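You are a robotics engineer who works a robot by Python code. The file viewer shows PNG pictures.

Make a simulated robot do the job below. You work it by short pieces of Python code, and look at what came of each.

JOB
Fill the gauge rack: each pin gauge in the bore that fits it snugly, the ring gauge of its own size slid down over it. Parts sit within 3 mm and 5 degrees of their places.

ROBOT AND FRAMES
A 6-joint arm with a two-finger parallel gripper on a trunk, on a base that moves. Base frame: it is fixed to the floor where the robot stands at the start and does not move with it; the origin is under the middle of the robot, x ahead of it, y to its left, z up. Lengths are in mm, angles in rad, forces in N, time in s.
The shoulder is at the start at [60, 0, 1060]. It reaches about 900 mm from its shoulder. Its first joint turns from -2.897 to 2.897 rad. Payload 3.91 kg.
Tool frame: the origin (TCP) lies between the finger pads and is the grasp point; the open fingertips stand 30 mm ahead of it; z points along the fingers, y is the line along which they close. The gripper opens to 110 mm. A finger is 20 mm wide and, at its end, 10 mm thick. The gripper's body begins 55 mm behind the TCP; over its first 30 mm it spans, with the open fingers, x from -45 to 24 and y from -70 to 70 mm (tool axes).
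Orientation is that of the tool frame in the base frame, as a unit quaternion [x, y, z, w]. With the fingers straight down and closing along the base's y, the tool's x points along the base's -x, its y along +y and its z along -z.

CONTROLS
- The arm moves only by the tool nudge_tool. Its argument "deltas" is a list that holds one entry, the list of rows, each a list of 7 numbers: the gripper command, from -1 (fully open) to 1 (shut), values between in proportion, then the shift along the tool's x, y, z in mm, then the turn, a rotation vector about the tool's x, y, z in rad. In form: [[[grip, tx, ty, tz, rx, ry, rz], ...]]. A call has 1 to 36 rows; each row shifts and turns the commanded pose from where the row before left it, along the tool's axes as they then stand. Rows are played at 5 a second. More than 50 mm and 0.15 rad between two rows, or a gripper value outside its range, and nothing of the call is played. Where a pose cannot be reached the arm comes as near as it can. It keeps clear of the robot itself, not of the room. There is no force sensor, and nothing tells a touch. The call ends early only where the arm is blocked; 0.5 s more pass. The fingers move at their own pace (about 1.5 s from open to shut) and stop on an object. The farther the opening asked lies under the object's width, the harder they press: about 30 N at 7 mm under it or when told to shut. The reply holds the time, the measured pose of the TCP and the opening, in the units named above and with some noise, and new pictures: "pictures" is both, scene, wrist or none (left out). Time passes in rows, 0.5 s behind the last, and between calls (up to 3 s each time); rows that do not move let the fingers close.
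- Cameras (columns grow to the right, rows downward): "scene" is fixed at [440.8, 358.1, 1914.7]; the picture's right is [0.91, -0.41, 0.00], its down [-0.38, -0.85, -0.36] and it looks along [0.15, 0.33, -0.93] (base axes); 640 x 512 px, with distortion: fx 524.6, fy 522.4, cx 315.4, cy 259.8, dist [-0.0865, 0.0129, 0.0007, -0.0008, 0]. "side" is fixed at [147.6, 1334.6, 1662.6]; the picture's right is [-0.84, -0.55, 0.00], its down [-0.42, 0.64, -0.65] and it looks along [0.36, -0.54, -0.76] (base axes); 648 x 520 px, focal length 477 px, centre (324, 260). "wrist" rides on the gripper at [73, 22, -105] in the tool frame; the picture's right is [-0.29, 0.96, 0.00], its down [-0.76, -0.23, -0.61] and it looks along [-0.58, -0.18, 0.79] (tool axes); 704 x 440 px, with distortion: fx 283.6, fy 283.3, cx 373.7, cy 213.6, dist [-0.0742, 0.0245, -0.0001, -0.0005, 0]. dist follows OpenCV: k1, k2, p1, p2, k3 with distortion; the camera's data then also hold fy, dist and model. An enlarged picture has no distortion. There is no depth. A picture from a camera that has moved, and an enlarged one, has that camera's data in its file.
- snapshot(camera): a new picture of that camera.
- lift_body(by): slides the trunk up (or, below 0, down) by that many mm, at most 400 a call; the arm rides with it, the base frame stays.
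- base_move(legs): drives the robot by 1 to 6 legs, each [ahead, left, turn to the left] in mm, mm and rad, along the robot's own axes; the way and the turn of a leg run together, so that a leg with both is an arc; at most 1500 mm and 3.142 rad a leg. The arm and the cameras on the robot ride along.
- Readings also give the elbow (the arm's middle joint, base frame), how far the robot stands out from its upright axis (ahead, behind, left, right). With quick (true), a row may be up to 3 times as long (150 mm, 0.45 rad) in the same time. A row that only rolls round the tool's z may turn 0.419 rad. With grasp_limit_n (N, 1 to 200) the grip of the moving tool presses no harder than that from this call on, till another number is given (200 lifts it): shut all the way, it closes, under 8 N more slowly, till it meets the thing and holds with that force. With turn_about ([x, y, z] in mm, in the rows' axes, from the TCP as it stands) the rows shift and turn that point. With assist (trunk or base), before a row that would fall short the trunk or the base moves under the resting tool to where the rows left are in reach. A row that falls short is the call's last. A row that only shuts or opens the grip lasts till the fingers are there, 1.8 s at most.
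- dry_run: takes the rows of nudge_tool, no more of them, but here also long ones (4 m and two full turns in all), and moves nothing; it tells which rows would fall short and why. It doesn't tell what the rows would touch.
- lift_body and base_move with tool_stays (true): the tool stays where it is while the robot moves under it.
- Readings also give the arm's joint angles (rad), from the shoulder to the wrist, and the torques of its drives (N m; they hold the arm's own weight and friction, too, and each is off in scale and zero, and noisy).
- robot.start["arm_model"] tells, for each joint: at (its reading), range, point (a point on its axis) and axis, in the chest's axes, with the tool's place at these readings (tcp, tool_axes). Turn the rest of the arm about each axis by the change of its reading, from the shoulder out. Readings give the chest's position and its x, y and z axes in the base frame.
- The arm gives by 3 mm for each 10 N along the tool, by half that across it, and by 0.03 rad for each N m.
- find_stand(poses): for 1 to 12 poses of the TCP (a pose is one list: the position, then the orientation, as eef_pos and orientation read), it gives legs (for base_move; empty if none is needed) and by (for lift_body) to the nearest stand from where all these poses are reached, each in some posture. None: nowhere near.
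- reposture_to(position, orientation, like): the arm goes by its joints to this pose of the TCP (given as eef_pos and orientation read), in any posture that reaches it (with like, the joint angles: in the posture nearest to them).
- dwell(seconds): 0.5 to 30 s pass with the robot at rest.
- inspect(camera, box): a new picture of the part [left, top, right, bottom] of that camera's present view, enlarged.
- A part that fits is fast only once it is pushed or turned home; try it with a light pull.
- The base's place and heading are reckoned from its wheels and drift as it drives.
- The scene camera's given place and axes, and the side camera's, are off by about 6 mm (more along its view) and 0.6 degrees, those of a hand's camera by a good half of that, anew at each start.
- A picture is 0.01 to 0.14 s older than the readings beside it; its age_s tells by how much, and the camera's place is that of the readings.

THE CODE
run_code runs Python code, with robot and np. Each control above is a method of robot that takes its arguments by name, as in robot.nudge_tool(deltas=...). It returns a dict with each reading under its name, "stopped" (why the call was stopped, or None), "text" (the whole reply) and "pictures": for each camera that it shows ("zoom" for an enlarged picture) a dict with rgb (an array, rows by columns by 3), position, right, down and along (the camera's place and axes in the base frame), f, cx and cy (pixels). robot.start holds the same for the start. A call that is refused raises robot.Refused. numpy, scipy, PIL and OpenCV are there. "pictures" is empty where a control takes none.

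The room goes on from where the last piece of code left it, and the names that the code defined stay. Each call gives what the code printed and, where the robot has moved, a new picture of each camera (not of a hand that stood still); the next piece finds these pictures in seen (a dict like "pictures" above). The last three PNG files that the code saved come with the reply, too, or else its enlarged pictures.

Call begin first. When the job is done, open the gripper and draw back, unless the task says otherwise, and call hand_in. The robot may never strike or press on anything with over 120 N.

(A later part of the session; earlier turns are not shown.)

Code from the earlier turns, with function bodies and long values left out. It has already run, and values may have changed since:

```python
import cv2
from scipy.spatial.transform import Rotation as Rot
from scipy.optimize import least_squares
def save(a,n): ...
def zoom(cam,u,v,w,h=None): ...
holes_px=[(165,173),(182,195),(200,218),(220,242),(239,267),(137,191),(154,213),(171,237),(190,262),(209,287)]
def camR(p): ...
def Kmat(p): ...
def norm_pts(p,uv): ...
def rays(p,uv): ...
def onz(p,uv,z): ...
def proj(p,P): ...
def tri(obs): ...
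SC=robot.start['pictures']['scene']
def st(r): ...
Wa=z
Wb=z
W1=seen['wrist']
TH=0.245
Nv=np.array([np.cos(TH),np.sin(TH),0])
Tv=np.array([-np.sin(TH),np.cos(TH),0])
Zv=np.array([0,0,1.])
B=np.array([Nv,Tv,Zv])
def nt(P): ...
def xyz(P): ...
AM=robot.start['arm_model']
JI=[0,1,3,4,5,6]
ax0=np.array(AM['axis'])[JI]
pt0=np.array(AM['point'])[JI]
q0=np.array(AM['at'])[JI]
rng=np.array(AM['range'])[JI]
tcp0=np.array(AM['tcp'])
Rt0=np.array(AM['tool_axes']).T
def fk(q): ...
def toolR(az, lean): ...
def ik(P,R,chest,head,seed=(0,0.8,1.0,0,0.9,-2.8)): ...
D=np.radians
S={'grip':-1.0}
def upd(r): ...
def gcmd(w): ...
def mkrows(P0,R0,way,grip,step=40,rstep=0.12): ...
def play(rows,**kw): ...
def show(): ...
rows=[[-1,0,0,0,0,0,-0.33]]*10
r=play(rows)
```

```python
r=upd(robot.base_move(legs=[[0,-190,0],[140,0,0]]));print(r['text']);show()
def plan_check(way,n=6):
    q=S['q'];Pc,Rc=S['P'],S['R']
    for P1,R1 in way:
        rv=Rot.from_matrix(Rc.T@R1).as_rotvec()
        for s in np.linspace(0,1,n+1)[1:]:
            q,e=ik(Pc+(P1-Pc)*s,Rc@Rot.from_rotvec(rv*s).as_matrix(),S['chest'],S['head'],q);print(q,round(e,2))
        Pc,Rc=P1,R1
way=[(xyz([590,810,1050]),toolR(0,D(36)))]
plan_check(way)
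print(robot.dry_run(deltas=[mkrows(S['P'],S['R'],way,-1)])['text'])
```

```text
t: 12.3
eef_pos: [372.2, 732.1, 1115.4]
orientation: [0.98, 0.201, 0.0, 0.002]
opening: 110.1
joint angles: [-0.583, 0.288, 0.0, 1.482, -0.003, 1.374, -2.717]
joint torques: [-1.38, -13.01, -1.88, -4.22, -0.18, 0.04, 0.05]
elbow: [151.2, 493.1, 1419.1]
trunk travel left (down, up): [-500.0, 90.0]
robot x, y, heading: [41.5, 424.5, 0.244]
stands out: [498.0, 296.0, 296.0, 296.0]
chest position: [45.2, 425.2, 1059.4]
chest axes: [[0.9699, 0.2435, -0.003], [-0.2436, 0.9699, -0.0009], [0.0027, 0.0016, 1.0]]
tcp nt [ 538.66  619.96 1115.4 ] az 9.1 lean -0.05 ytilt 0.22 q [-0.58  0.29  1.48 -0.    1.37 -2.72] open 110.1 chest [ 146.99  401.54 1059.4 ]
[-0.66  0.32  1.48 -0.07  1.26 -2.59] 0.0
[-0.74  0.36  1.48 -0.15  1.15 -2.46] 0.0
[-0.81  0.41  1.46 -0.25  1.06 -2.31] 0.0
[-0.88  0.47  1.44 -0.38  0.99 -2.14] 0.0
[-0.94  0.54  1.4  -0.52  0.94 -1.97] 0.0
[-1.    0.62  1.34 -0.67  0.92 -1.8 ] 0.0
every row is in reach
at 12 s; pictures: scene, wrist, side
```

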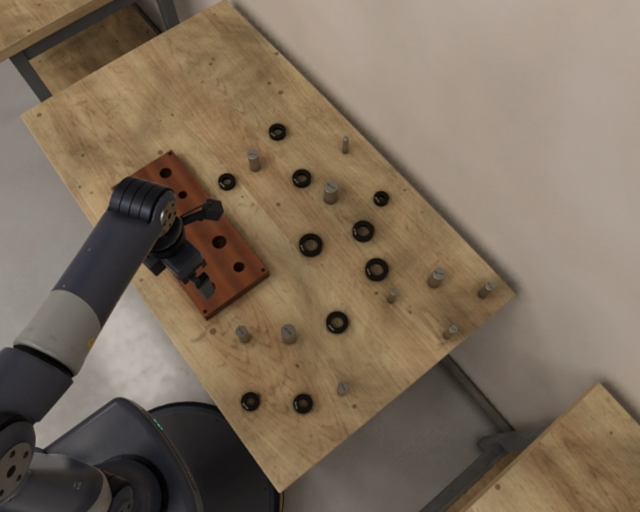

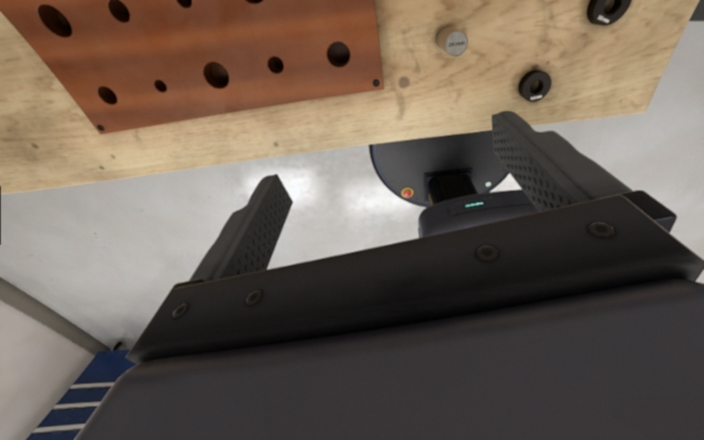

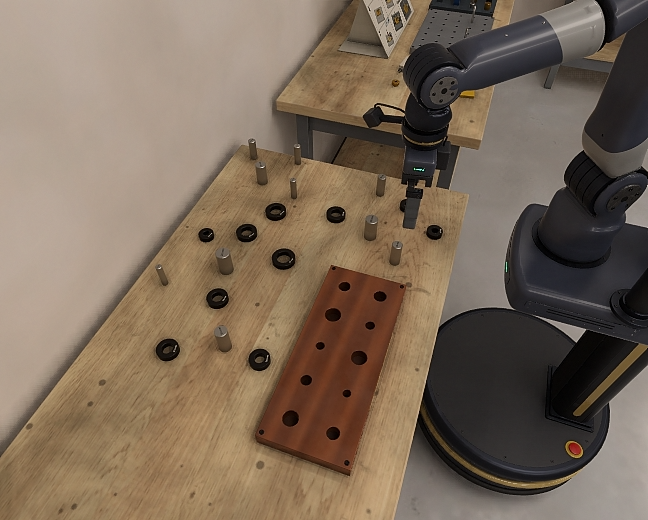

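```python
def err(P,R): return nt(S['P']-P), np.degrees(nt(Rot.from_matrix(S['R']@R.T).as_rotvec()))
upd(robot.dwell(seconds=1));show()
P,R=xyz([540,810,1020]),toolR(0,D(36))
play(mkrows(S['P'],S['R'],[(P,R)],-1));show();print(err(P,R))
for i in range(3):
    upd(robot.dwell(seconds=0.5));print('dwell',err(P,R))
for i in range(3):
    play([[-1,0,0,0,0,0,0]]);print('zero',err(P,R))
for i in range(4):
    play(mkrows(S['P'],S['R'],[(P,R)],-1));print('corr',err(P,R))
print(S['r']['text'])
```

```text
tcp nt [ 537.35  619.67 1115.3 ] az 9.1 lean -0.05 ytilt 0.22 q [-0.58  0.29  1.48 -0.    1.37 -2.72] open 110.1 chest [ 143.52  401.68 1059.7 ]
tcp nt [ 539.59  810.42 1019.  ] az 0.3 lean 35.96 ytilt -0.30 q [-1.08  0.61  1.48 -0.74  0.88 -1.63] open 110.1 chest [ 143.25  402.27 1059.7 ]
(array([-0.41,  0.42, -1.  ]), array([0.3 , 0.04, 0.31]))
dwell (array([-0.1 ,  0.45, -1.  ]), array([0.22, 0.05, 0.17]))
dwell (array([-0.2 ,  0.47, -1.  ]), array([0.22, 0.05, 0.17]))
dwell (array([-0.2 ,  0.47, -1.  ]), array([0.22, 0.05, 0.17]))
zero (array([-0.2 ,  0.47, -1.  ]), array([0.22, 0.05, 0.17]))
zero (array([-0.2 ,  0.47, -1.  ]), array([0.22, 0.05, 0.17]))
zero (array([-0.2 ,  0.47, -1.  ]), array([0.22, 0.05, 0.17]))
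corr (array([-0.49,  1.37,  1.5 ]), array([-0.07, -0.28, -0.16]))
corr (array([ 0.75, -0.28, -1.1 ]), array([-0.26,  0.26, -0.13]))
corr (array([-0.44, -0.09,  1.5 ]), array([ 0.21, -0.06, -0.2 ]))
corr (array([-0.73, -1.66, -0.4 ]), array([ 0.03, -0.07,  0.36]))
t: 20.7
eef_pos: [327.1, 915.0, 1019.6]
orientation: [0.943, 0.119, 0.307, -0.039]
opening: 110.1
joint angles: [-1.079, 0.6, 0.0, 1.482, -0.737, 0.873, -1.634]
joint torques: [-0.54, -16.29, -1.64, -3.93, -0.58, -0.18, 0.02]
elbow: [142.8, 613.6, 1376.4]
joints allow a turn about the tool's z of: [4.538, -1.396]
trunk travel left (down, up): [-500.0, 90.0]
robot x, y, heading: [41.5, 424.5, 0.244]
stands out: [424.0, 296.0, 478.0, 296.0]
chest position: [41.5, 425.0, 1059.7]
chest axes: [[0.9699, 0.2436, -0.0003], [-0.2436, 0.9699, -0.0014], [-0.0001, 0.0014, 1.0]]
at 21 s; pictures: scene, wrist, side
```

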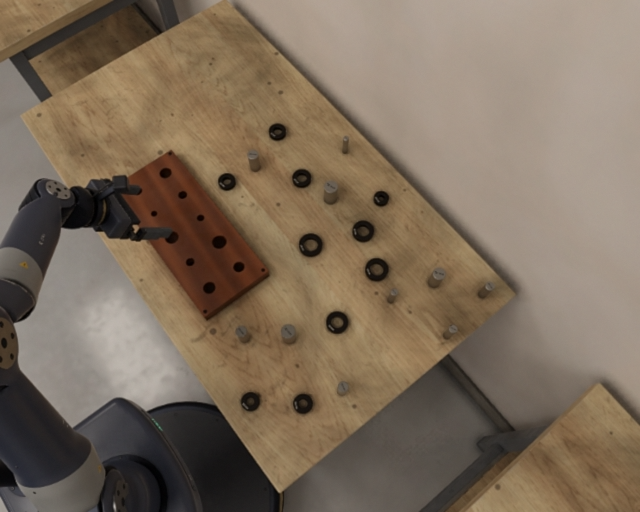

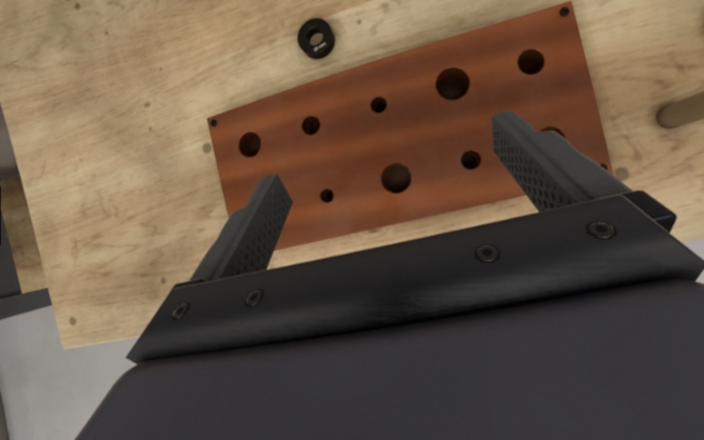

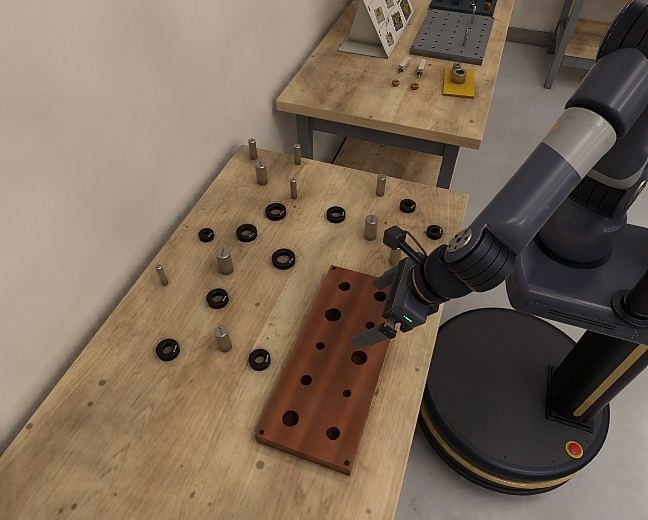

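```python
def small(dnt,drot=(0,0,0),grip=None,**kw):
    g=S['grip'] if grip is None else grip
    R=S['R']
    return play([[g]+list(map(float,R.T@xyz(dnt)))+list(map(float,R.T@xyz(drot)))],**kw)
cum=np.zeros(3);e0=err(P,R)[0]
for d in [(0.5,0,0)]*6+[(-0.5,0,0)]*6+[(0,0,-0.5)]*5+[(0,0,0.5)]*5+[(0,.5,0)]*4+[(0,-.5,0)]*4:
    small(d);cum+=d;e=err(P,R);print(cum,e[0]-e0-cum,e[1],np.array(S['r']['joint angles'])[JI].tolist(),S['tau'])
```

```text
[0.5 0.  0. ] [-0.09 -0.41  0.3 ] [ 0.03 -0.07  0.36] [-1.079, 0.6, 1.482, -0.737, 0.873, -1.635] [ -0.31 -16.76  -4.03  -0.48  -0.14  -0.05]
[1. 0. 0.] [ 1.13 -0.12  0.4 ] [ 0.03 -0.07  0.36] [-1.077, 0.599, 1.482, -0.737, 0.873, -1.637] [ -0.34 -16.54  -4.    -0.48  -0.15  -0.08]
[1.5 0.  0. ] [ 0.63 -0.12  0.4 ] [ 0.03 -0.07  0.36] [-1.077, 0.599, 1.482, -0.737, 0.873, -1.637] [ -0.7  -16.28  -4.09  -0.51  -0.08  -0.02]
[2. 0. 0.] [ 1.93 -0.36 -0.1 ] [ 0.03 -0.07  0.36] [-1.075, 0.602, 1.478, -0.737, 0.871, -1.637] [ -0.49 -16.03  -4.1   -0.51  -0.15  -0.06]
[2.5 0.  0. ] [ 1.43  0.05 -1.1 ] [ 0.03 -0.07  0.36] [-1.073, 0.604, 1.48, -0.738, 0.869, -1.637] [ -0.38 -16.04  -3.88  -0.57  -0.18  -0.01]
[3. 0. 0.] [ 0.83  0.07 -1.2 ] [ 0.03 -0.07  0.36] [-1.073, 0.604, 1.48, -0.738, 0.869, -1.637] [ -0.68 -16.27  -4.07  -0.5   -0.11  -0.03]
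[2.5 0.  0. ] [ 1.33  0.07 -1.2 ] [ 0.03 -0.07  0.36] [-1.073, 0.604, 1.48, -0.738, 0.869, -1.637] [ -0.73 -16.33  -4.03  -0.54  -0.09  -0.04]
[2. 0. 0.] [-0.23  1.31 -0.7 ] [ 0.03 -0.07  0.36] [-1.079, 0.602, 1.478, -0.737, 0.873, -1.635] [ -0.73 -16.19  -4.17  -0.52   0.     0.02]
[1.5 0.  0. ] [ 0.46  1.26 -0.8 ] [ 0.03 -0.07  0.36] [-1.079, 0.602, 1.478, -0.737, 0.873, -1.635] [ -0.46 -16.14  -3.85  -0.51  -0.1   -0.06]
[1. 0. 0.] [0.21 0.73 1.1 ] [ 0.03 -0.07  0.36] [-1.079, 0.6, 1.482, -0.737, 0.873, -1.634] [ -0.85 -16.53  -3.81  -0.55  -0.06   0.01]
[0.5 0.  0. ] [0.71 0.73 1.1 ] [ 0.03 -0.07  0.36] [-1.08, 0.6, 1.482, -0.737, 0.874, -1.634] [ -0.55 -16.18  -3.93  -0.49  -0.07  -0.05]
[0. 0. 0.] [0.95 0.9  1.3 ] [ 0.03 -0.07  0.36] [-1.08, 0.6, 1.482, -0.737, 0.874, -1.634] [ -0.83 -16.75  -4.23  -0.48   0.03   0.  ]
[ 0.   0.  -0.5] [0.87 1.02 2.  ] [ 0.03 -0.07  0.36] [-1.08, 0.6, 1.482, -0.737, 0.874, -1.634] [ -0.62 -16.48  -4.02  -0.52  -0.08  -0.05]
[ 0.  0. -1.] [0.44 0.92 0.3 ] [ 0.03 -0.07  0.36] [-1.082, 0.6, 1.482, -0.738, 0.874, -1.63] [ -0.78 -15.98  -4.02  -0.56  -0.1    0.04]
[ 0.   0.  -1.5] [-0.53  1.99  1.5 ] [ 0.03 -0.07  0.36] [-1.082, 0.602, 1.482, -0.738, 0.874, -1.628] [ -0.76 -16.06  -3.94  -0.58  -0.13   0.  ]
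[ 0.  0. -2.] [0.63 1.7  1.6 ] [ 0.03 -0.07  0.36] [-1.082, 0.602, 1.484, -0.74, 0.871, -1.628] [ -0.51 -16.2   -3.81  -0.57  -0.14   0.01]
[ 0.   0.  -2.5] [-0.34 -0.53  1.5 ] [ 0.03 -0.07  0.36] [-1.08, 0.602, 1.489, -0.742, 0.869, -1.627] [ -0.3  -16.77  -3.79  -0.58  -0.16   0.04]
[ 0.  0. -2.] [0.61 0.78 1.3 ] [ 0.03 -0.07  0.36] [-1.08, 0.602, 1.485, -0.74, 0.871, -1.627] [ -1.06 -16.56  -3.66  -0.48   0.03  -0.04]
[ 0.   0.  -1.5] [0.49 0.7  0.8 ] [ 0.03 -0.07  0.36] [-1.082, 0.602, 1.485, -0.74, 0.871, -1.627] [ -0.54 -16.48  -3.9   -0.53  -0.09  -0.02]
[ 0.  0. -1.] [-0.36  0.19  1.9 ] [ 0.03 -0.07  0.36] [-1.08, 0.599, 1.485, -0.738, 0.873, -1.632] [ -0.37 -16.51  -4.12  -0.46   0.    -0.07]
[ 0.   0.  -0.5] [-0.46  0.22  1.5 ] [ 0.03 -0.07  0.36] [-1.08, 0.599, 1.484, -0.738, 0.873, -1.632] [ -0.98 -16.9   -4.2   -0.44   0.    -0.06]
[0. 0. 0.] [-0.7   0.49  1.2 ] [ 0.03 -0.07  0.36] [-1.08, 0.599, 1.484, -0.738, 0.874, -1.63] [ -0.53 -16.67  -4.09  -0.51  -0.1   -0.01]
[0.  0.5 0. ] [1.26 1.66 2.  ] [ 0.03 -0.07  0.36] [-1.082, 0.6, 1.48, -0.737, 0.876, -1.634] [ -0.86 -15.83  -4.11  -0.47  -0.01  -0.06]
[0. 1. 0.] [0.9  1.35 2.1 ] [ 0.03 -0.07  0.36] [-1.082, 0.6, 1.478, -0.737, 0.878, -1.634] [ -0.89 -16.75  -4.32  -0.47   0.03  -0.03]
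[0.  1.5 0. ] [-0.15  1.22  0.4 ] [ 0.03 -0.07  0.36] [-1.084, 0.602, 1.477, -0.737, 0.878, -1.632] [ -0.67 -16.27  -3.78  -0.54  -0.19  -0.01]
[0. 2. 0.] [-0.15  0.72  0.3 ] [ 0.03 -0.07  0.36] [-1.084, 0.602, 1.477, -0.737, 0.878, -1.632] [ -0.5  -16.34  -4.05  -0.52  -0.07  -0.03]
[0.  1.5 0. ] [-0.15  1.22  0.3 ] [ 0.03 -0.07  0.36] [-1.084, 0.602, 1.477, -0.737, 0.878, -1.632] [ -0.5  -16.28  -4.2   -0.52  -0.09  -0.05]
[0. 1. 0.] [0.27 1.3  0.6 ] [ 0.03 -0.07  0.36] [-1.082, 0.602, 1.477, -0.737, 0.878, -1.634] [ -0.47 -16.67  -3.8   -0.47  -0.17  -0.08]
[0.  0.5 0. ] [0.82 0.74 1.2 ] [ 0.03 -0.07  0.36] [-1.082, 0.6, 1.482, -0.737, 0.876, -1.632] [ -0.43 -16.67  -3.84  -0.46  -0.12  -0.09]
[0. 0. 0.] [0.8  1.14 1.2 ] [ 0.03 -0.07  0.36] [-1.082, 0.6, 1.482, -0.737, 0.876, -1.632] [ -0.51 -16.25  -4.    -0.5   -0.09  -0.02]
at 33 s; pictures: scene, wrist, side
```

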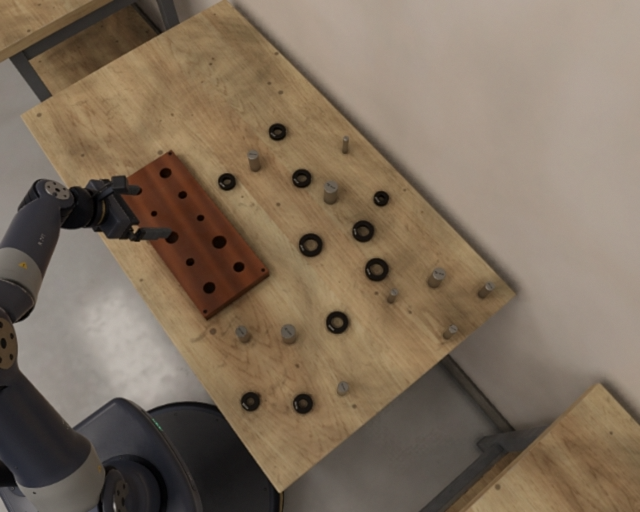

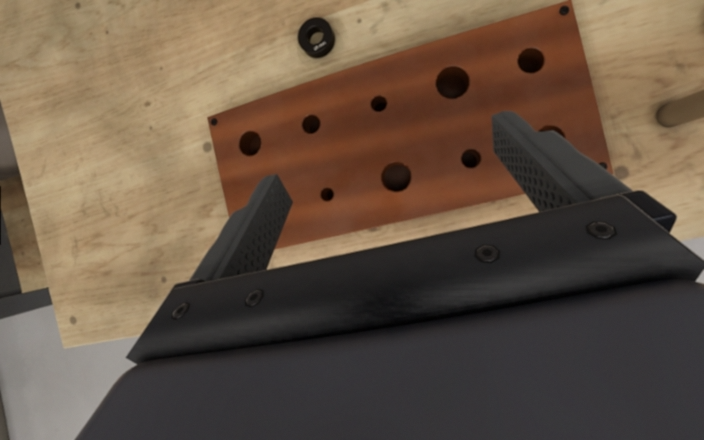

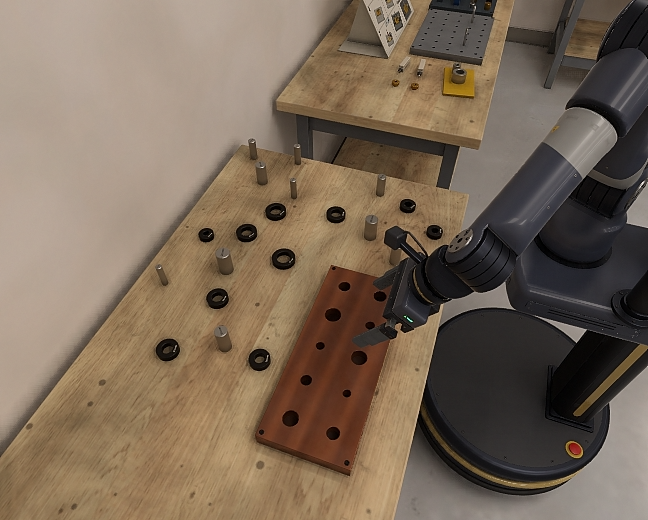

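```python
P,R=xyz([560,810,930]),toolR(0,D(36))
play(mkrows(S['P'],S['R'],[(P,R)],-1));show();print(err(P,R))
w=robot.snapshot(camera='wrist')['pictures']['wrist']
print({k:v for k,v in w.items() if k!='rgb'})
HN=np.array([[638,975],[638,897],[638,818],[638,740],[638,662],[559,975],[559,897],[559,818],[559,740],[559,662]],float)
uv=proj(w,xyz(np.c_[HN,np.full(10,845)]));print(uv)
def wz(u,v,wd=117):
    h=wd*440/704
    l=int(round(np.clip(u-wd/2,0,704-wd)));t=int(round(np.clip(v-h/2,0,440-h)))
    return robot.inspect(camera='wrist',box=[l,t,l+int(wd),t+int(round(h))])['pictures']['zoom']
z=wz(*uv[7]);save(z['rgb'],'a.png');print({k:v for k,v in z.items() if k!='rgb'})
z=wz(*uv[2]);save(z['rgb'],'b.png')
z=wz(*uv[3]);save(z['rgb'],'c.png')
```

```text
tcp nt [560.74 809.26 929.1 ] az -0.2 lean 35.90 ytilt 0.14 q [-1.04  0.79  1.5  -0.88  0.72 -1.45] open 110.1 chest [ 144.92  401.95 1061.2 ]
(array([ 0.74, -0.74, -0.9 ]), array([-0.14,  0.1 , -0.19]))
{'position': array([ 348.4,  899.5, 1056.8]), 'right': array([ 0.  , -0.99, -0.17]), 'down': array([-1.  , -0.01,  0.05]), 'along': array([-0.05,  0.17, -0.98]), 'f': 283.6, 'cx': 373.7, 'cy': 213.6, 'fy': 283.3, 'dist': array([-0.07,  0.02, -0.  , -0.  ,  0.  ]), 'model': 'radial', 'age_s': 0.046}
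[[187.23 161.33]
 [264.98 134.94]
 [356.89 105.18]
 [459.44  74.01]
 [571.26  41.36]
 [208.1  249.15]
 [287.64 229.34]
 [381.79 205.95]
 [486.55 180.02]
 [599.54 152.12]]
{'position': array([ 348.4,  899.5, 1056.8]), 'right': array([ 0.  , -0.99, -0.17]), 'down': array([-1.  , -0.01,  0.05]), 'along': array([-0.05,  0.17, -0.98]), 'f': 1698.8, 'cx': 304.5, 'cy': 269.7, 'age_s': 0.046}
at 34 s; pictures: scene, wrist, side, a.png, b.png, c.png
```

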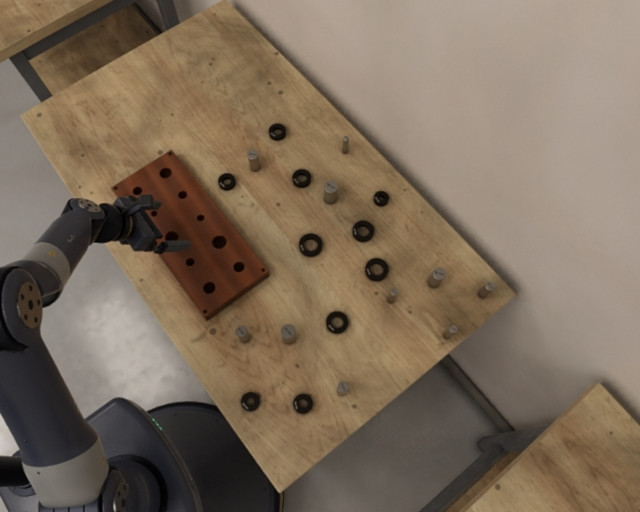

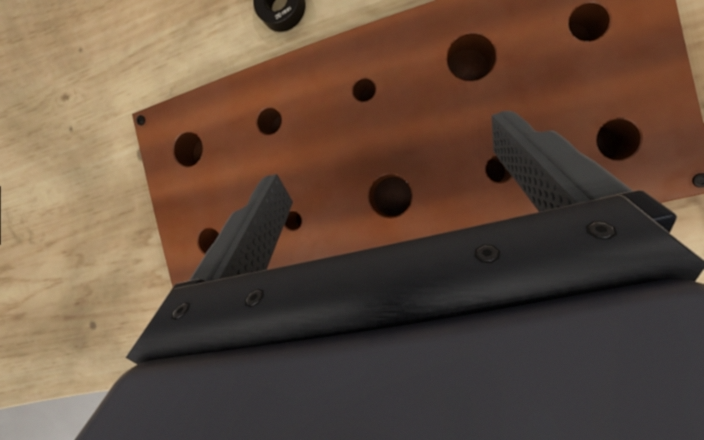

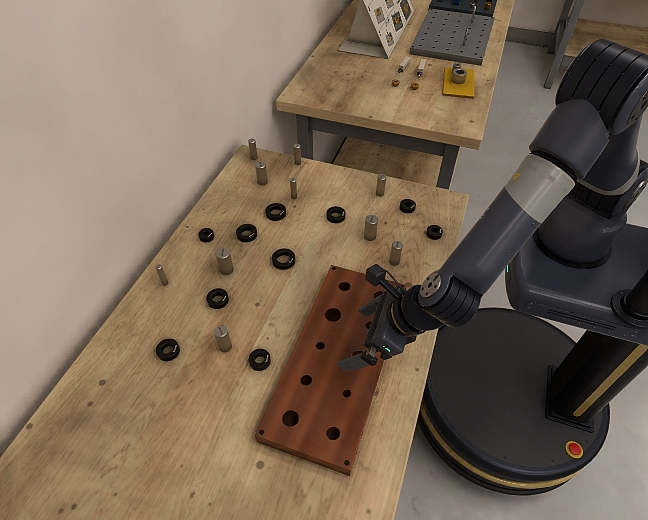

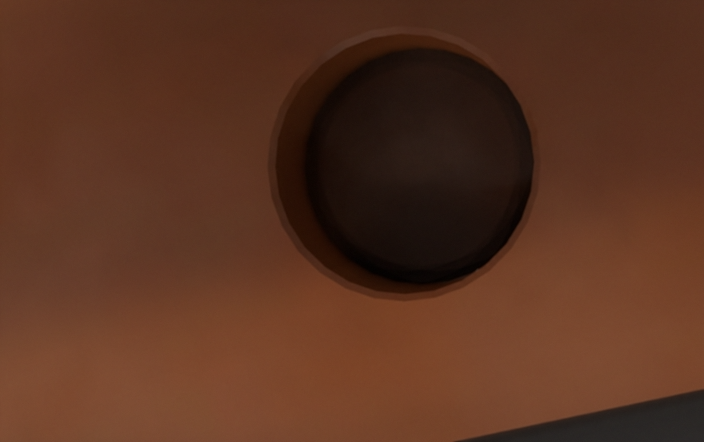

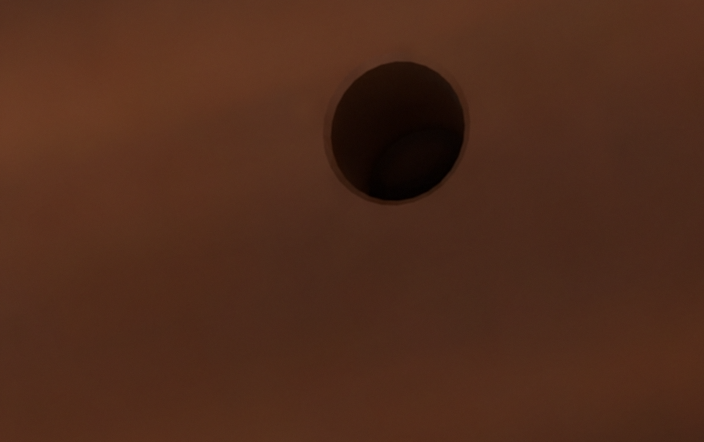

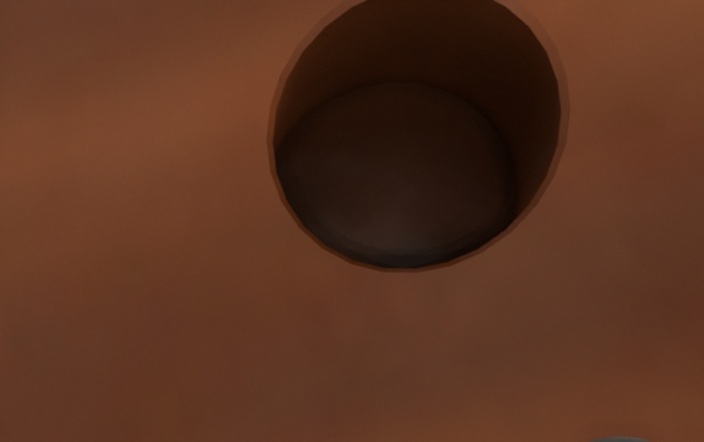

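```python
from scipy import ndimage as ndi
def ortho(p,c,half,res=0.1):
    # top view of plane z=c[2]; c in nt coords; image rows = n index, cols = t index
    g=np.arange(-half,half+res/2,res);Nn,Tt=np.meshgrid(g,g,indexing='ij')
    uv=proj(p,xyz(np.c_[Nn.ravel()+c[0],Tt.ravel()+c[1],np.full(Nn.size,c[2])])).astype(np.float32)
    return cv2.remap(p['rgb'].astype(np.float32),uv[:,0].reshape(Nn.shape),uv[:,1].reshape(Nn.shape),cv2.INTER_LINEAR,borderValue=np.nan),g
def sample(p,Pnt,img):
    uv=proj(p,xyz(Pnt.reshape(-1,3)))
    v=ndi.map_coordinates(img,[uv[:,1],uv[:,0]],order=1,cval=np.nan)
    return v.reshape(Pnt.shape[:-1])
def circfit(pts,c0,r0,fixr=False,sc=0.08):
    if fixr:
        s=least_squares(lambda x:np.linalg.norm(pts-x,axis=1)-r0,c0[:2],loss='cauchy',f_scale=sc);return s.x,r0,s.fun
    s=least_squares(lambda x:np.linalg.norm(pts-x[:2],axis=1)-x[2],[c0[0],c0[1],r0],loss='cauchy',f_scale=sc);return s.x[:2],s.x[2],s.fun
def edges(p,img,c,r,win,sign=1,na=120,angs=None,step=0.04):
    a=np.linspace(0,2*np.pi,na,endpoint=False) if angs is None else angs
    rr=np.arange(r-win,r+win,step)
    Pn=np.stack([c[0]+np.cos(a)[:,None]*rr,c[1]+np.sin(a)[:,None]*rr,np.full((len(a),len(rr)),c[2])],-1)
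    v=sample(p,Pn,img);g=np.gradient(v,axis=1)/step
    g=np.abs(g) if sign==0 else sign*g
    ok=~np.isnan(g).any(1);g=np.nan_to_num(g);g=ndi.gaussian_filter1d(g,2,axis=1)
    k=g.argmax(1);ok&=(k>1)&(k<len(rr)-2);k=np.clip(k,1,len(rr)-2);i=np.arange(len(a))
    den=g[i,k-1]-2*g[i,k]+g[i,k+1];off=np.where(den<0,0.5*(g[i,k-1]-g[i,k+1])/np.where(den<0,den,-1),0)
    re=rr[k]+off*step
    return np.c_[c[0]+np.cos(a)*re,c[1]+np.sin(a)*re][ok],g[i,k][ok],a[ok]
def coarse(p,img,c,radii,search,sign=1,res=0.25):
    half=max(radii)+search+1
    o,g=ortho(dict(p,rgb=img),c,half,res)
    gy,gx=np.gradient(o);gy=np.nan_to_num(gy);gx=np.nan_to_num(gx)
    m=np.hypot(gx,gy);lim=np.percentile(m,98)+1e-6;f=np.minimum(m,lim)/(m+1e-9);gx*=f;gy*=f
    gy=ndi.gaussian_filter(gy,0.8);gx=ndi.gaussian_filter(gx,0.8)
    best=None;ns=int(search/res);mid=len(g)//2;a=np.linspace(0,2*np.pi,72,endpoint=False)
    for r in radii:
        acc=np.zeros((2*ns+1,2*ns+1))
        for aa in a:
            i=mid+int(round(r*np.cos(aa)/res));j=mid+int(round(r*np.sin(aa)/res))
            t=gy[i-ns:i+ns+1,j-ns:j+ns+1]*np.cos(aa)+gx[i-ns:i+ns+1,j-ns:j+ns+1]*np.sin(aa)
            acc+=np.abs(t) if sign==0 else sign*t
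        k=np.unravel_index(acc.argmax(),acc.shape)
        if best is None or acc[k]>best[0]: best=(acc[k],np.array([c[0]+g[mid+k[0]-ns],c[1]+g[mid+k[1]-ns],c[2]]),r)
    return best[1],best[2]
def holeimg(p):
    a=p['rgb'].astype(np.float32)
    return np.log(ndi.gaussian_filter(a[...,2]+0.25*a[...,0],1.0)+15)
def fit_hole(p,c,radii,search=4):
    img=holeimg(p);c,r=coarse(p,img,np.array(c,float),radii,search)
    for win in (0.9,0.5):
        pts,s,a=edges(p,img,c,r,win)
        if len(pts)<20: return None
        cc,r,res=circfit(pts,c,r);c=np.r_[cc,c[2]]
    inl=np.abs(res)<0.15
    return dict(c=c,r=r,n=int(inl.sum()),rms=float(np.sqrt(np.mean(res[inl]**2))) if inl.any() else 9,pts=pts[inl],rays=norm_pts(p,proj(p,xyz(np.c_[pts[inl],np.full(inl.sum(),c[2])]))))
def wz_at(w,Pnt,rad):
    uv=proj(w,xyz(Pnt))[0];d=np.linalg.norm(xyz(Pnt)-w['position'])
    dz=(xyz(Pnt)-w['position'])@w['along']
    hp=2*rad*w['f']/dz*1.1
    return wz(uv[0],uv[1],int(max(117,hp*1.6)))
HN=nt(onz(w,[(189,149),(269,121),(364,89),(471,56),(589,21),(209,240),(293,220),(391,195),(498,168),(619,139)],845))[:,:2];print(HN)
for i in (0,1,2,3,4,7,9):
    z=wz_at(w,np.r_[HN[i],845],19);f=fit_hole(z,np.r_[HN[i],845],np.arange(6.5,17.5,0.25));print(i,f['c'],round(2*f['r'],2),f['n'],round(f['rms'],3))
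```

```text
[[647.83 970.42]
 [647.89 890.78]
 [648.31 809.74]
 [648.25 729.02]
 [647.97 647.97]
 [566.52 971.83]
 [565.24 890.5 ]
 [565.3  809.26]
 [565.35 730.35]
 [564.51 647.96]]
0 [647.96 971.34 845.  ] 30.07 119 0.033
1 [647.76 890.62 845.  ] 21.67 120 0.029
2 [647.66 809.97 845.  ] 17.42 120 0.02
3 [647.47 729.21 845.  ] 34.4 107 0.039
4 [647.35 648.39 845.  ] 25.94 120 0.025
7 [564.78 810.15 845.  ] 32.26 117 0.039
9 [564.42 648.61 845.  ] 28.03 115 0.031
at 34 s; pictures: 117_zoom.png, 118_zoom.png, 119_zoom.png
```

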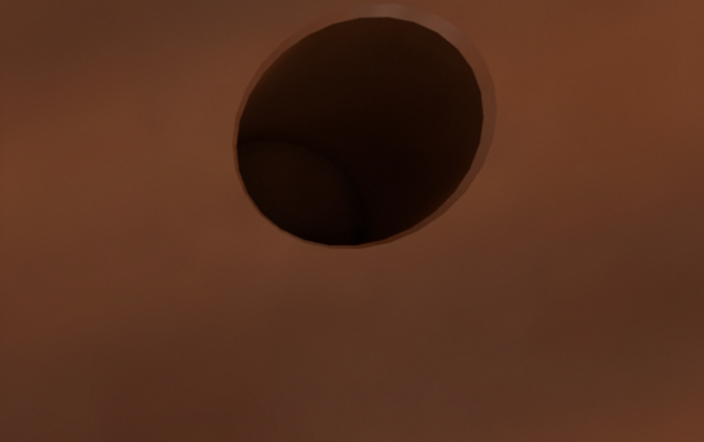

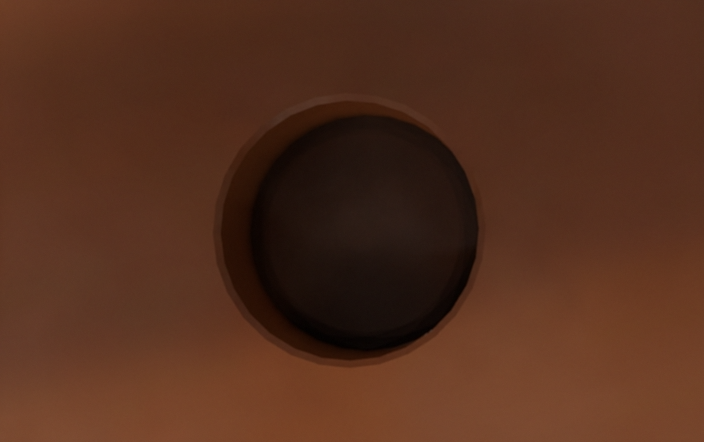

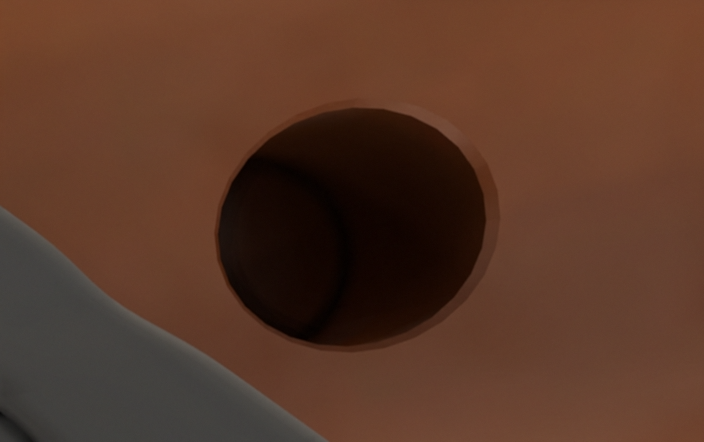

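```python
hole_sz=[28,20,16,32,24,22,14,30,18,26]
ZR=856.
HN=nt(onz(w,[(189,149),(269,121),(364,89),(471,56),(589,21),(209,240),(293,220),(391,195),(498,168),(619,139)],ZR))[:,:2]
gmask=np.zeros((440,704),np.uint8)
cv2.fillPoly(gmask,[np.array([(75,440),(125,358),(172,285),(190,278),(230,212),(245,203),(262,175),(280,172),(294,200),(272,266),(535,210),(492,152),(490,112),(512,109),(535,128),(558,130),(625,190),(645,188),(678,214),(675,232),(704,262),(704,440)])],1)
def visible(w,c,r,mask=None,frac=0.9):
    a=np.linspace(0,2*np.pi,24,endpoint=False)
    Pw=xyz(np.c_[c[0]+r*np.cos(a),c[1]+r*np.sin(a),np.full(24,c[2])])
    cc=(Pw-w['position'])@camR(w).T
    if (cc[:,2]<=0).any() or (np.hypot(cc[:,0],cc[:,1])/cc[:,2]).max()>1.7: return False
    uv=proj(w,Pw)
    ins=(uv[:,0]>2)&(uv[:,0]<701)&(uv[:,1]>2)&(uv[:,1]<437)
    if not ins.all(): return False
    m=gmask if mask is None else mask
    return (m[uv[:,1].astype(int),uv[:,0].astype(int)]==0).mean()>=frac
CAL=[]
def calview():
    upd(robot.dwell(seconds=1.0))
    w=robot.snapshot(camera='wrist')['pictures']['wrist'];obs={}
    for i in range(10):
        c=np.r_[HN[i],ZR];r=hole_sz[i]/2+0.2
        if not visible(w,c,r+1): continue
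        z=wz_at(w,c,r+6);f=fit_hole(z,c,r*np.array([0.96,0.98,1,1.02,1.04]),search=7)
        if f and f['n']>80: obs[i]=f
    CAL.append(dict(cam={k:v for k,v in w.items() if k!='rgb'},P=S['P'].copy(),R=S['R'].copy(),q=S['q'].copy(),obs=obs))
    print(len(CAL),{i:(np.round(f['c'][:2]-HN[i],1).tolist(),round(2*f['r']-hole_sz[i],2)) for i,f in obs.items()})
def pose(n,t,z,az,lean,roll=0):
    R=toolR(D(az),D(lean));R=R@Rot.from_rotvec([D(roll),0,0]).as_matrix()
    return xyz([n,t,z]),R
def go(*way,grip=None,check=True,**kw):
    g=S['grip'] if grip is None else grip
    rows=mkrows(S['P'],S['R'],list(way),g,**{k:kw.pop(k) for k in ('step','rstep') if k in kw})
    if check:
        t=robot.dry_run(deltas=[rows[:36]])['text']
        if 'every row is in reach' not in t: print(t);raise RuntimeError('reach')
    S['grip']=g
    return play(rows,**kw)
calview()
for ps in [(540,810,1020,0,36),(520,800,950,0,36),(540,880,940,0,36),(540,740,940,0,36),(550,800,950,25,36),(550,820,950,-30,36),(560,820,960,-60,36),(620,800,950,0,18),(500,800,950,0,50)]:
    go(pose(*ps));calview()
show()
```

```text
1 {0: ([0.0, 0.6], np.float64(0.44)), 1: ([-0.2, -0.2], np.float64(0.5)), 2: ([-0.7, 0.3], np.float64(0.49)), 3: ([-0.8, 0.4], np.float64(0.58)), 7: ([-0.4, 0.9], np.float64(0.53)), 9: ([-0.0, 0.9], np.float64(0.54))}
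2 {0: ([0.2, -0.3], np.float64(0.38)), 1: ([0.0, -0.9], np.float64(0.4)), 2: ([-0.5, -0.1], np.float64(0.39)), 3: ([-0.6, 0.2], np.float64(0.39)), 4: ([-0.5, 0.7], np.float64(0.42)), 6: ([0.1, -0.5], np.float64(0.35)), 7: ([0.0, 0.4], np.float64(0.37)), 8: ([-0.2, -0.9], np.float64(0.38))}
3 {0: ([0.9, -0.6], np.float64(0.37)), 1: ([0.8, -1.2], np.float64(0.46)), 2: ([0.4, -0.5], np.float64(0.44)), 3: ([0.4, -0.3], np.float64(0.49)), 5: ([-0.2, -1.9], np.float64(0.33)), 7: ([0.7, 0.1], np.float64(0.44)), 8: ([0.6, -1.4], np.float64(0.46)), 9: ([1.3, 0.3], np.float64(0.5))}
4 {0: ([-1.3, -0.6], np.float64(0.53)), 1: ([-1.4, -1.4], np.float64(0.51)), 2: ([-1.9, -1.0], np.float64(0.51)), 6: ([-1.5, -1.0], np.float64(0.48)), 8: ([-1.9, -2.0], np.float64(0.51))}
5 {0: ([0.9, -0.9], np.float64(0.23)), 1: ([0.6, -1.3], np.float64(0.36)), 2: ([0.1, -0.5], np.float64(0.39)), 3: ([-0.0, -0.1], np.float64(0.42)), 4: ([0.1, 0.6], np.float64(0.44)), 5: ([-0.0, -2.2], np.float64(0.24)), 6: ([1.0, -0.9], np.float64(0.37)), 8: ([0.4, -1.1], np.float64(0.43))}
6 {0: ([1.6, 2.8], np.float64(0.41)), 1: ([1.4, 2.1], np.float64(0.43)), 2: ([1.0, 2.8], np.float64(0.43)), 4: ([1.1, 4.0], np.float64(0.41)), 5: ([0.6, 1.4], np.float64(0.35)), 6: ([1.7, 2.4], np.float64(0.39)), 7: ([1.6, 3.4], np.float64(0.39)), 8: ([1.5, 2.1], np.float64(0.4))}
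7 {2: ([-4.9, -0.6], np.float64(0.48)), 3: ([-5.1, -0.6], np.float64(0.59)), 6: ([-4.5, -0.5], np.float64(0.44)), 7: ([-4.7, 0.1], np.float64(0.54)), 8: ([-5.0, -1.6], np.float64(0.52)), 9: ([-4.4, -0.2], np.float64(0.57))}
8 {}
9 {0: ([3.0, -0.4], np.float64(0.15)), 2: ([2.2, 0.8], np.float64(0.32)), 3: ([2.1, 1.6], np.float64(0.26)), 4: ([2.2, 2.7], np.float64(0.31))}
10 {0: ([0.1, 0.9], np.float64(0.54)), 1: ([-0.4, -0.4], np.float64(0.55)), 2: ([-1.1, -0.4], np.float64(0.53)), 3: ([-1.4, -0.5], np.float64(0.66)), 4: ([-1.4, -0.3], np.float64(0.56)), 5: ([-1.7, -0.2], np.float64(0.53)), 7: ([-1.2, 0.4], np.float64(0.63)), 8: ([-1.5, -1.5], np.float64(0.53)), 9: ([-1.0, 0.0], np.float64(0.57))}
tcp nt [498.52 799.97 949.4 ] az 0.3 lean 49.98 ytilt -0.03 q [-1.23  0.73  1.69 -1.25  0.86 -0.97] open 110.1 chest [ 144.61  401.93 1061.1 ]
at 59 s; pictures: scene, wrist, side, 221_zoom.png, 222_zoom.png, 223_zoom.png
```

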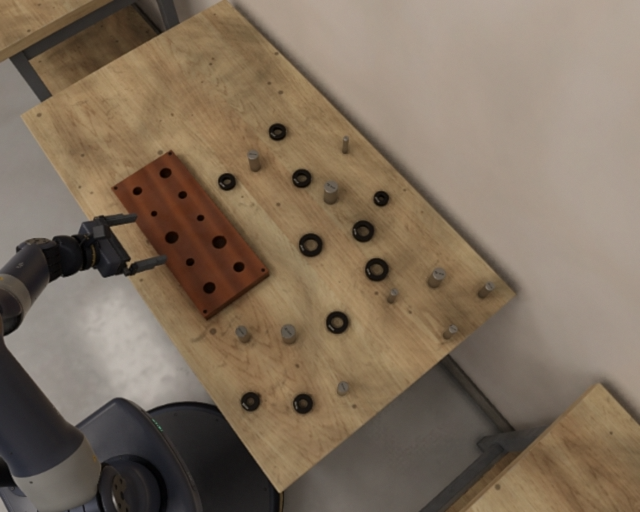

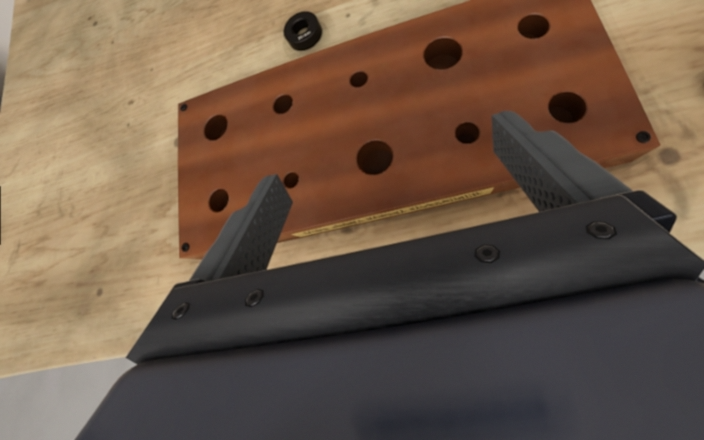

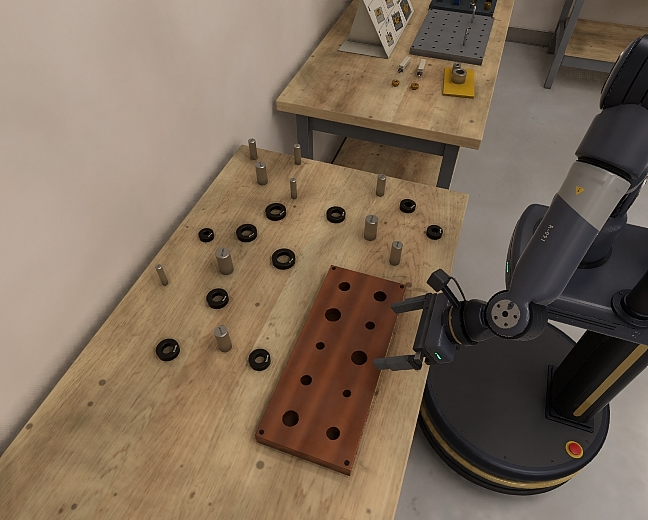

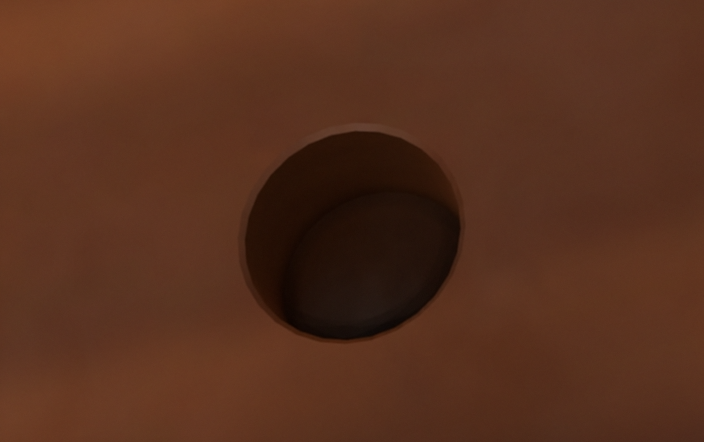

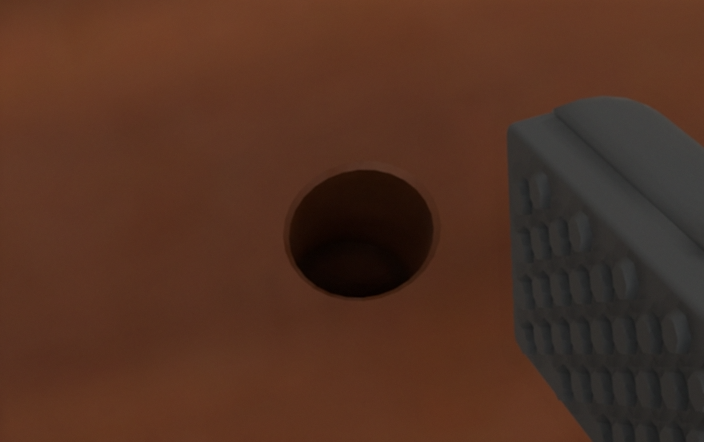

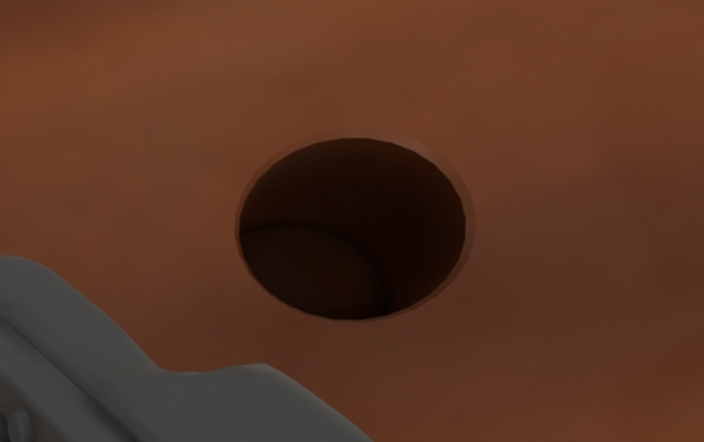

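```python
from scipy.sparse import lil_matrix
def cam_nt(p):  # camera pose in nt frame: position, R (cols = cam axes)
    return nt(p['position']),B@camR(p).T
def plane_pts(o,Rc,n,z):
    d=np.c_[n,np.ones(len(n))]@Rc.T
    return o[:2]+d[:,:2]*((z-o[2])/d[:,2])[:,None]
V=[v for v in CAL if len(v['obs'])>=4]
def unpack(x):
    return x[:20].reshape(10,2),x[20],x[21:].reshape(-1,6)
def resid(x):
    H,cl,ps=unpack(x);out=[]
    for v,d in zip(V,ps):
        o,Rc=cam_nt(v['cam']);o=o+d[:3];Rc=Rot.from_rotvec(d[3:]/200).as_matrix()@Rc
        for i,f in v['obs'].items():
            out.append(np.linalg.norm(plane_pts(o,Rc,f['rays'],ZR)-H[i],axis=1)-(hole_sz[i]+cl)/2)
    out.append(ps.ravel()*1e-3)
    return np.concatenate(out)
s=least_squares(resid,np.r_[HN.ravel(),0.4,np.zeros(6*len(V))],loss='soft_l1',f_scale=0.05)
H,cl,ps=unpack(s.x);print(H,cl,np.sqrt(np.mean(s.fun**2)));print(ps)
print(np.linalg.norm(np.diff(H[:5],axis=0),axis=1),np.linalg.norm(np.diff(H[5:],axis=0),axis=1),np.linalg.norm(H[:5]-H[5:],axis=1))
for v,d in zip(V,ps):
    o,Rc=cam_nt(v['cam']);v['o']=o+d[:3];v['Rc']=Rot.from_rotvec(d[3:]/200).as_matrix()@Rc
# nominal mount
Ms=[(v['R'].T@(v['cam']['position']-v['P']),v['R'].T@camR(v['cam']).T) for v in CAL]
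m0=np.mean([m[0] for m in Ms],0);M0=Rot.from_matrix([m[1] for m in Ms]).mean().as_matrix()
print(m0,np.std([m[0] for m in Ms],0));print(M0.round(4).tolist());print([np.degrees(Rot.from_matrix(M0.T@m[1]).magnitude()).round(2) for m in Ms])
```

```text
[[642.47 961.94]
 [642.34 885.66]
 [642.25 809.46]
 [642.11 733.26]
 [642.   657.1 ]
 [564.26 962.05]
 [564.12 885.78]
 [564.06 809.55]
 [563.95 733.34]
 [563.86 657.18]] 0.4183392943722912 0.03801924327932877
[[-0.09  0.1  -0.52  0.39  0.22  0.24]
 [-0.16  0.27  0.3   0.43  0.43  0.18]
 [-1.09  0.57 -0.13  0.63  0.33  0.17]
 [ 1.67  0.97 -0.22  0.57  0.71  0.21]
 [-1.    0.48  0.22  0.5   0.34  0.38]
 [-2.1  -2.09  0.36  0.07  0.26 -0.05]
 [ 4.2   0.63 -0.79  0.54  0.14  0.38]
 [-2.96 -0.74  1.36  0.49  0.4   0.09]
 [ 1.43  1.07 -1.16 -0.1   0.33  0.48]]
[76.29 76.2  76.19 76.17] [76.27 76.23 76.21 76.15] [78.21 78.22 78.19 78.16 78.13]
[  71.75   22.54 -105.9 ] [1.02 1.24 1.02]
[[-0.2905, -0.7598, -0.5816], [0.9569, -0.2303, -0.1771], [0.0006, -0.6079, 0.794]]
[np.float64(0.11), np.float64(0.16), np.float64(0.05), np.float64(0.13), np.float64(0.07), np.float64(0.09), np.float64(0.12), np.float64(0.18), np.float64(0.13), np.float64(0.13)]
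at 59 s; pictures: none, as the robot has not moved
```

```python
for v,m in zip(CAL,Ms): print(m[0], nt(v['cam']['position']-v['P']-v['R']@np.array([73,22,-105])))
def handeye(src,verbose=True):
    def f(x,full=False):
        out=[]
        Rw=Rot.from_rotvec(x[9:12]/200).as_matrix();c0=np.array([600,810,ZR])
        for v in V:
            if src=='cam':
                o,Rc=cam_nt(v['cam']);Rt=Rc@M0.T;Pt=o-Rt@np.array([73,22,-105.])
            else: Pt=nt(v['P']);Rt=B@v['R']
            o=Pt+Rt@(np.array([73,22,-105.])+x[:3]);Rc=Rt@Rot.from_rotvec(x[3:6]/200).as_matrix()@M0
            ot=Rw@(v['o']-c0)+c0+x[6:9];Rct=Rw@v['Rc']
            out.append(np.r_[o-ot,200*Rot.from_matrix(Rc@Rct.T).as_rotvec()])
        return np.array(out) if full else np.r_[np.ravel(out),x[:3]*0.03]
    s=least_squares(f,np.zeros(12));print(src,s.x);print(f(s.x,True));return s.x
xc=handeye('cam');xe=handeye('eef')
```

```text
[  71.3    21.47 -105.97] [-1.95  0.53 -0.21]
[  71.7    23.26 -106.05] [-1.67 -1.27  0.09]
[  72.3    22.14 -105.48] [-0.85 -0.15 -0.02]
[  69.64   22.56 -107.6 ] [-4.25 -0.55  0.11]
[  72.23   23.6  -104.96] [-0.6  -1.6  -0.48]
[  71.42   20.76 -105.68] [-2.05  0.42 -0.38]
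[  71.05   22.42 -107.36] [-2.78  1.12  0.76]
[  73.64   25.43 -106.43] [-3.13 -1.44  1.53]
[  72.72   21.75 -103.97] [ 0.05  0.25 -1.07]
[  71.56   22.   -105.46] [-1.28 -0.01 -0.81]
cam [-7.56 -6.62  4.67  1.94 -0.62 -1.81 -3.84  7.18 -8.12  0.14  0.25  2.37]
[[ 0.04 -0.01  0.36 -0.01  0.16 -0.01]
 [-0.05  0.1  -0.48 -0.06 -0.05  0.05]
 [ 0.82  0.   -0.08 -0.26  0.04  0.06]
 [-0.86 -0.58 -0.   -0.2  -0.36  0.02]
 [ 0.11 -0.09 -0.35 -0.13  0.03 -0.15]
 [-0.6   0.26 -0.47 -0.01  0.25  0.29]
 [-0.33  0.44  0.56  0.07 -0.1  -0.16]
 [ 0.4  -0.24  0.11  0.66 -0.04 -0.15]
 [ 0.46  0.12  0.33 -0.18  0.04 -0.21]]
eef [-6.26 -5.51  1.79  0.12 -0.18 -0.85 -1.96  4.66 -4.79 -0.81 -0.23  0.58]
[[ 0.17 -0.48  0.36  0.19 -0.14  0.01]
 [ 0.05  0.82 -0.74 -0.08 -0.17 -0.54]
 [ 0.01 -0.26 -0.21 -0.16  0.07 -0.15]
 [ 0.93 -0.23  0.04 -0.28  0.    0.28]
 [-0.47  1.31 -0.35 -0.14  0.15  0.02]
 [ 0.31 -0.41 -0.37  0.51 -0.22  0.42]
 [ 0.06 -0.38 -0.28  0.13  0.08 -0.02]
 [-0.34  0.33  0.7  -0.26  0.13  0.15]
 [-0.71 -0.7   0.86  0.33  0.22 -0.  ]]
at 59 s; pictures: none, as the robot has not moved
```

```python
go(pose(700,650,1050,-25,36))
FZ={}
tiles=[]
for wd in (100,60,30,8):
    play([[gcmd(wd),0,0,0,0,0,0]]*3);upd(robot.dwell(seconds=0.5));S['grip']=gcmd(wd)
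    w=robot.snapshot(camera='wrist')['pictures']['wrist'];row=[]
    for sg in (-1,1):
        uv=proj(w,S['P']+S['R']@np.array([3,sg*wd/2,20]))[0]
        z=wz(uv[0],uv[1]);FZ[(wd,sg)]=(z,S['open']);row.append(np.clip(z['rgb']*1.3,0,255))
    tiles.append(np.hstack(row));print(wd,S['open'])
save(np.vstack(tiles[:2]),'a.png');save(np.vstack(tiles[2:]),'b.png')
```

```text
100 100.1
60 60.1
30 29.8
8 7.7
at 67 s; pictures: scene, wrist, side, a.png, b.png
```

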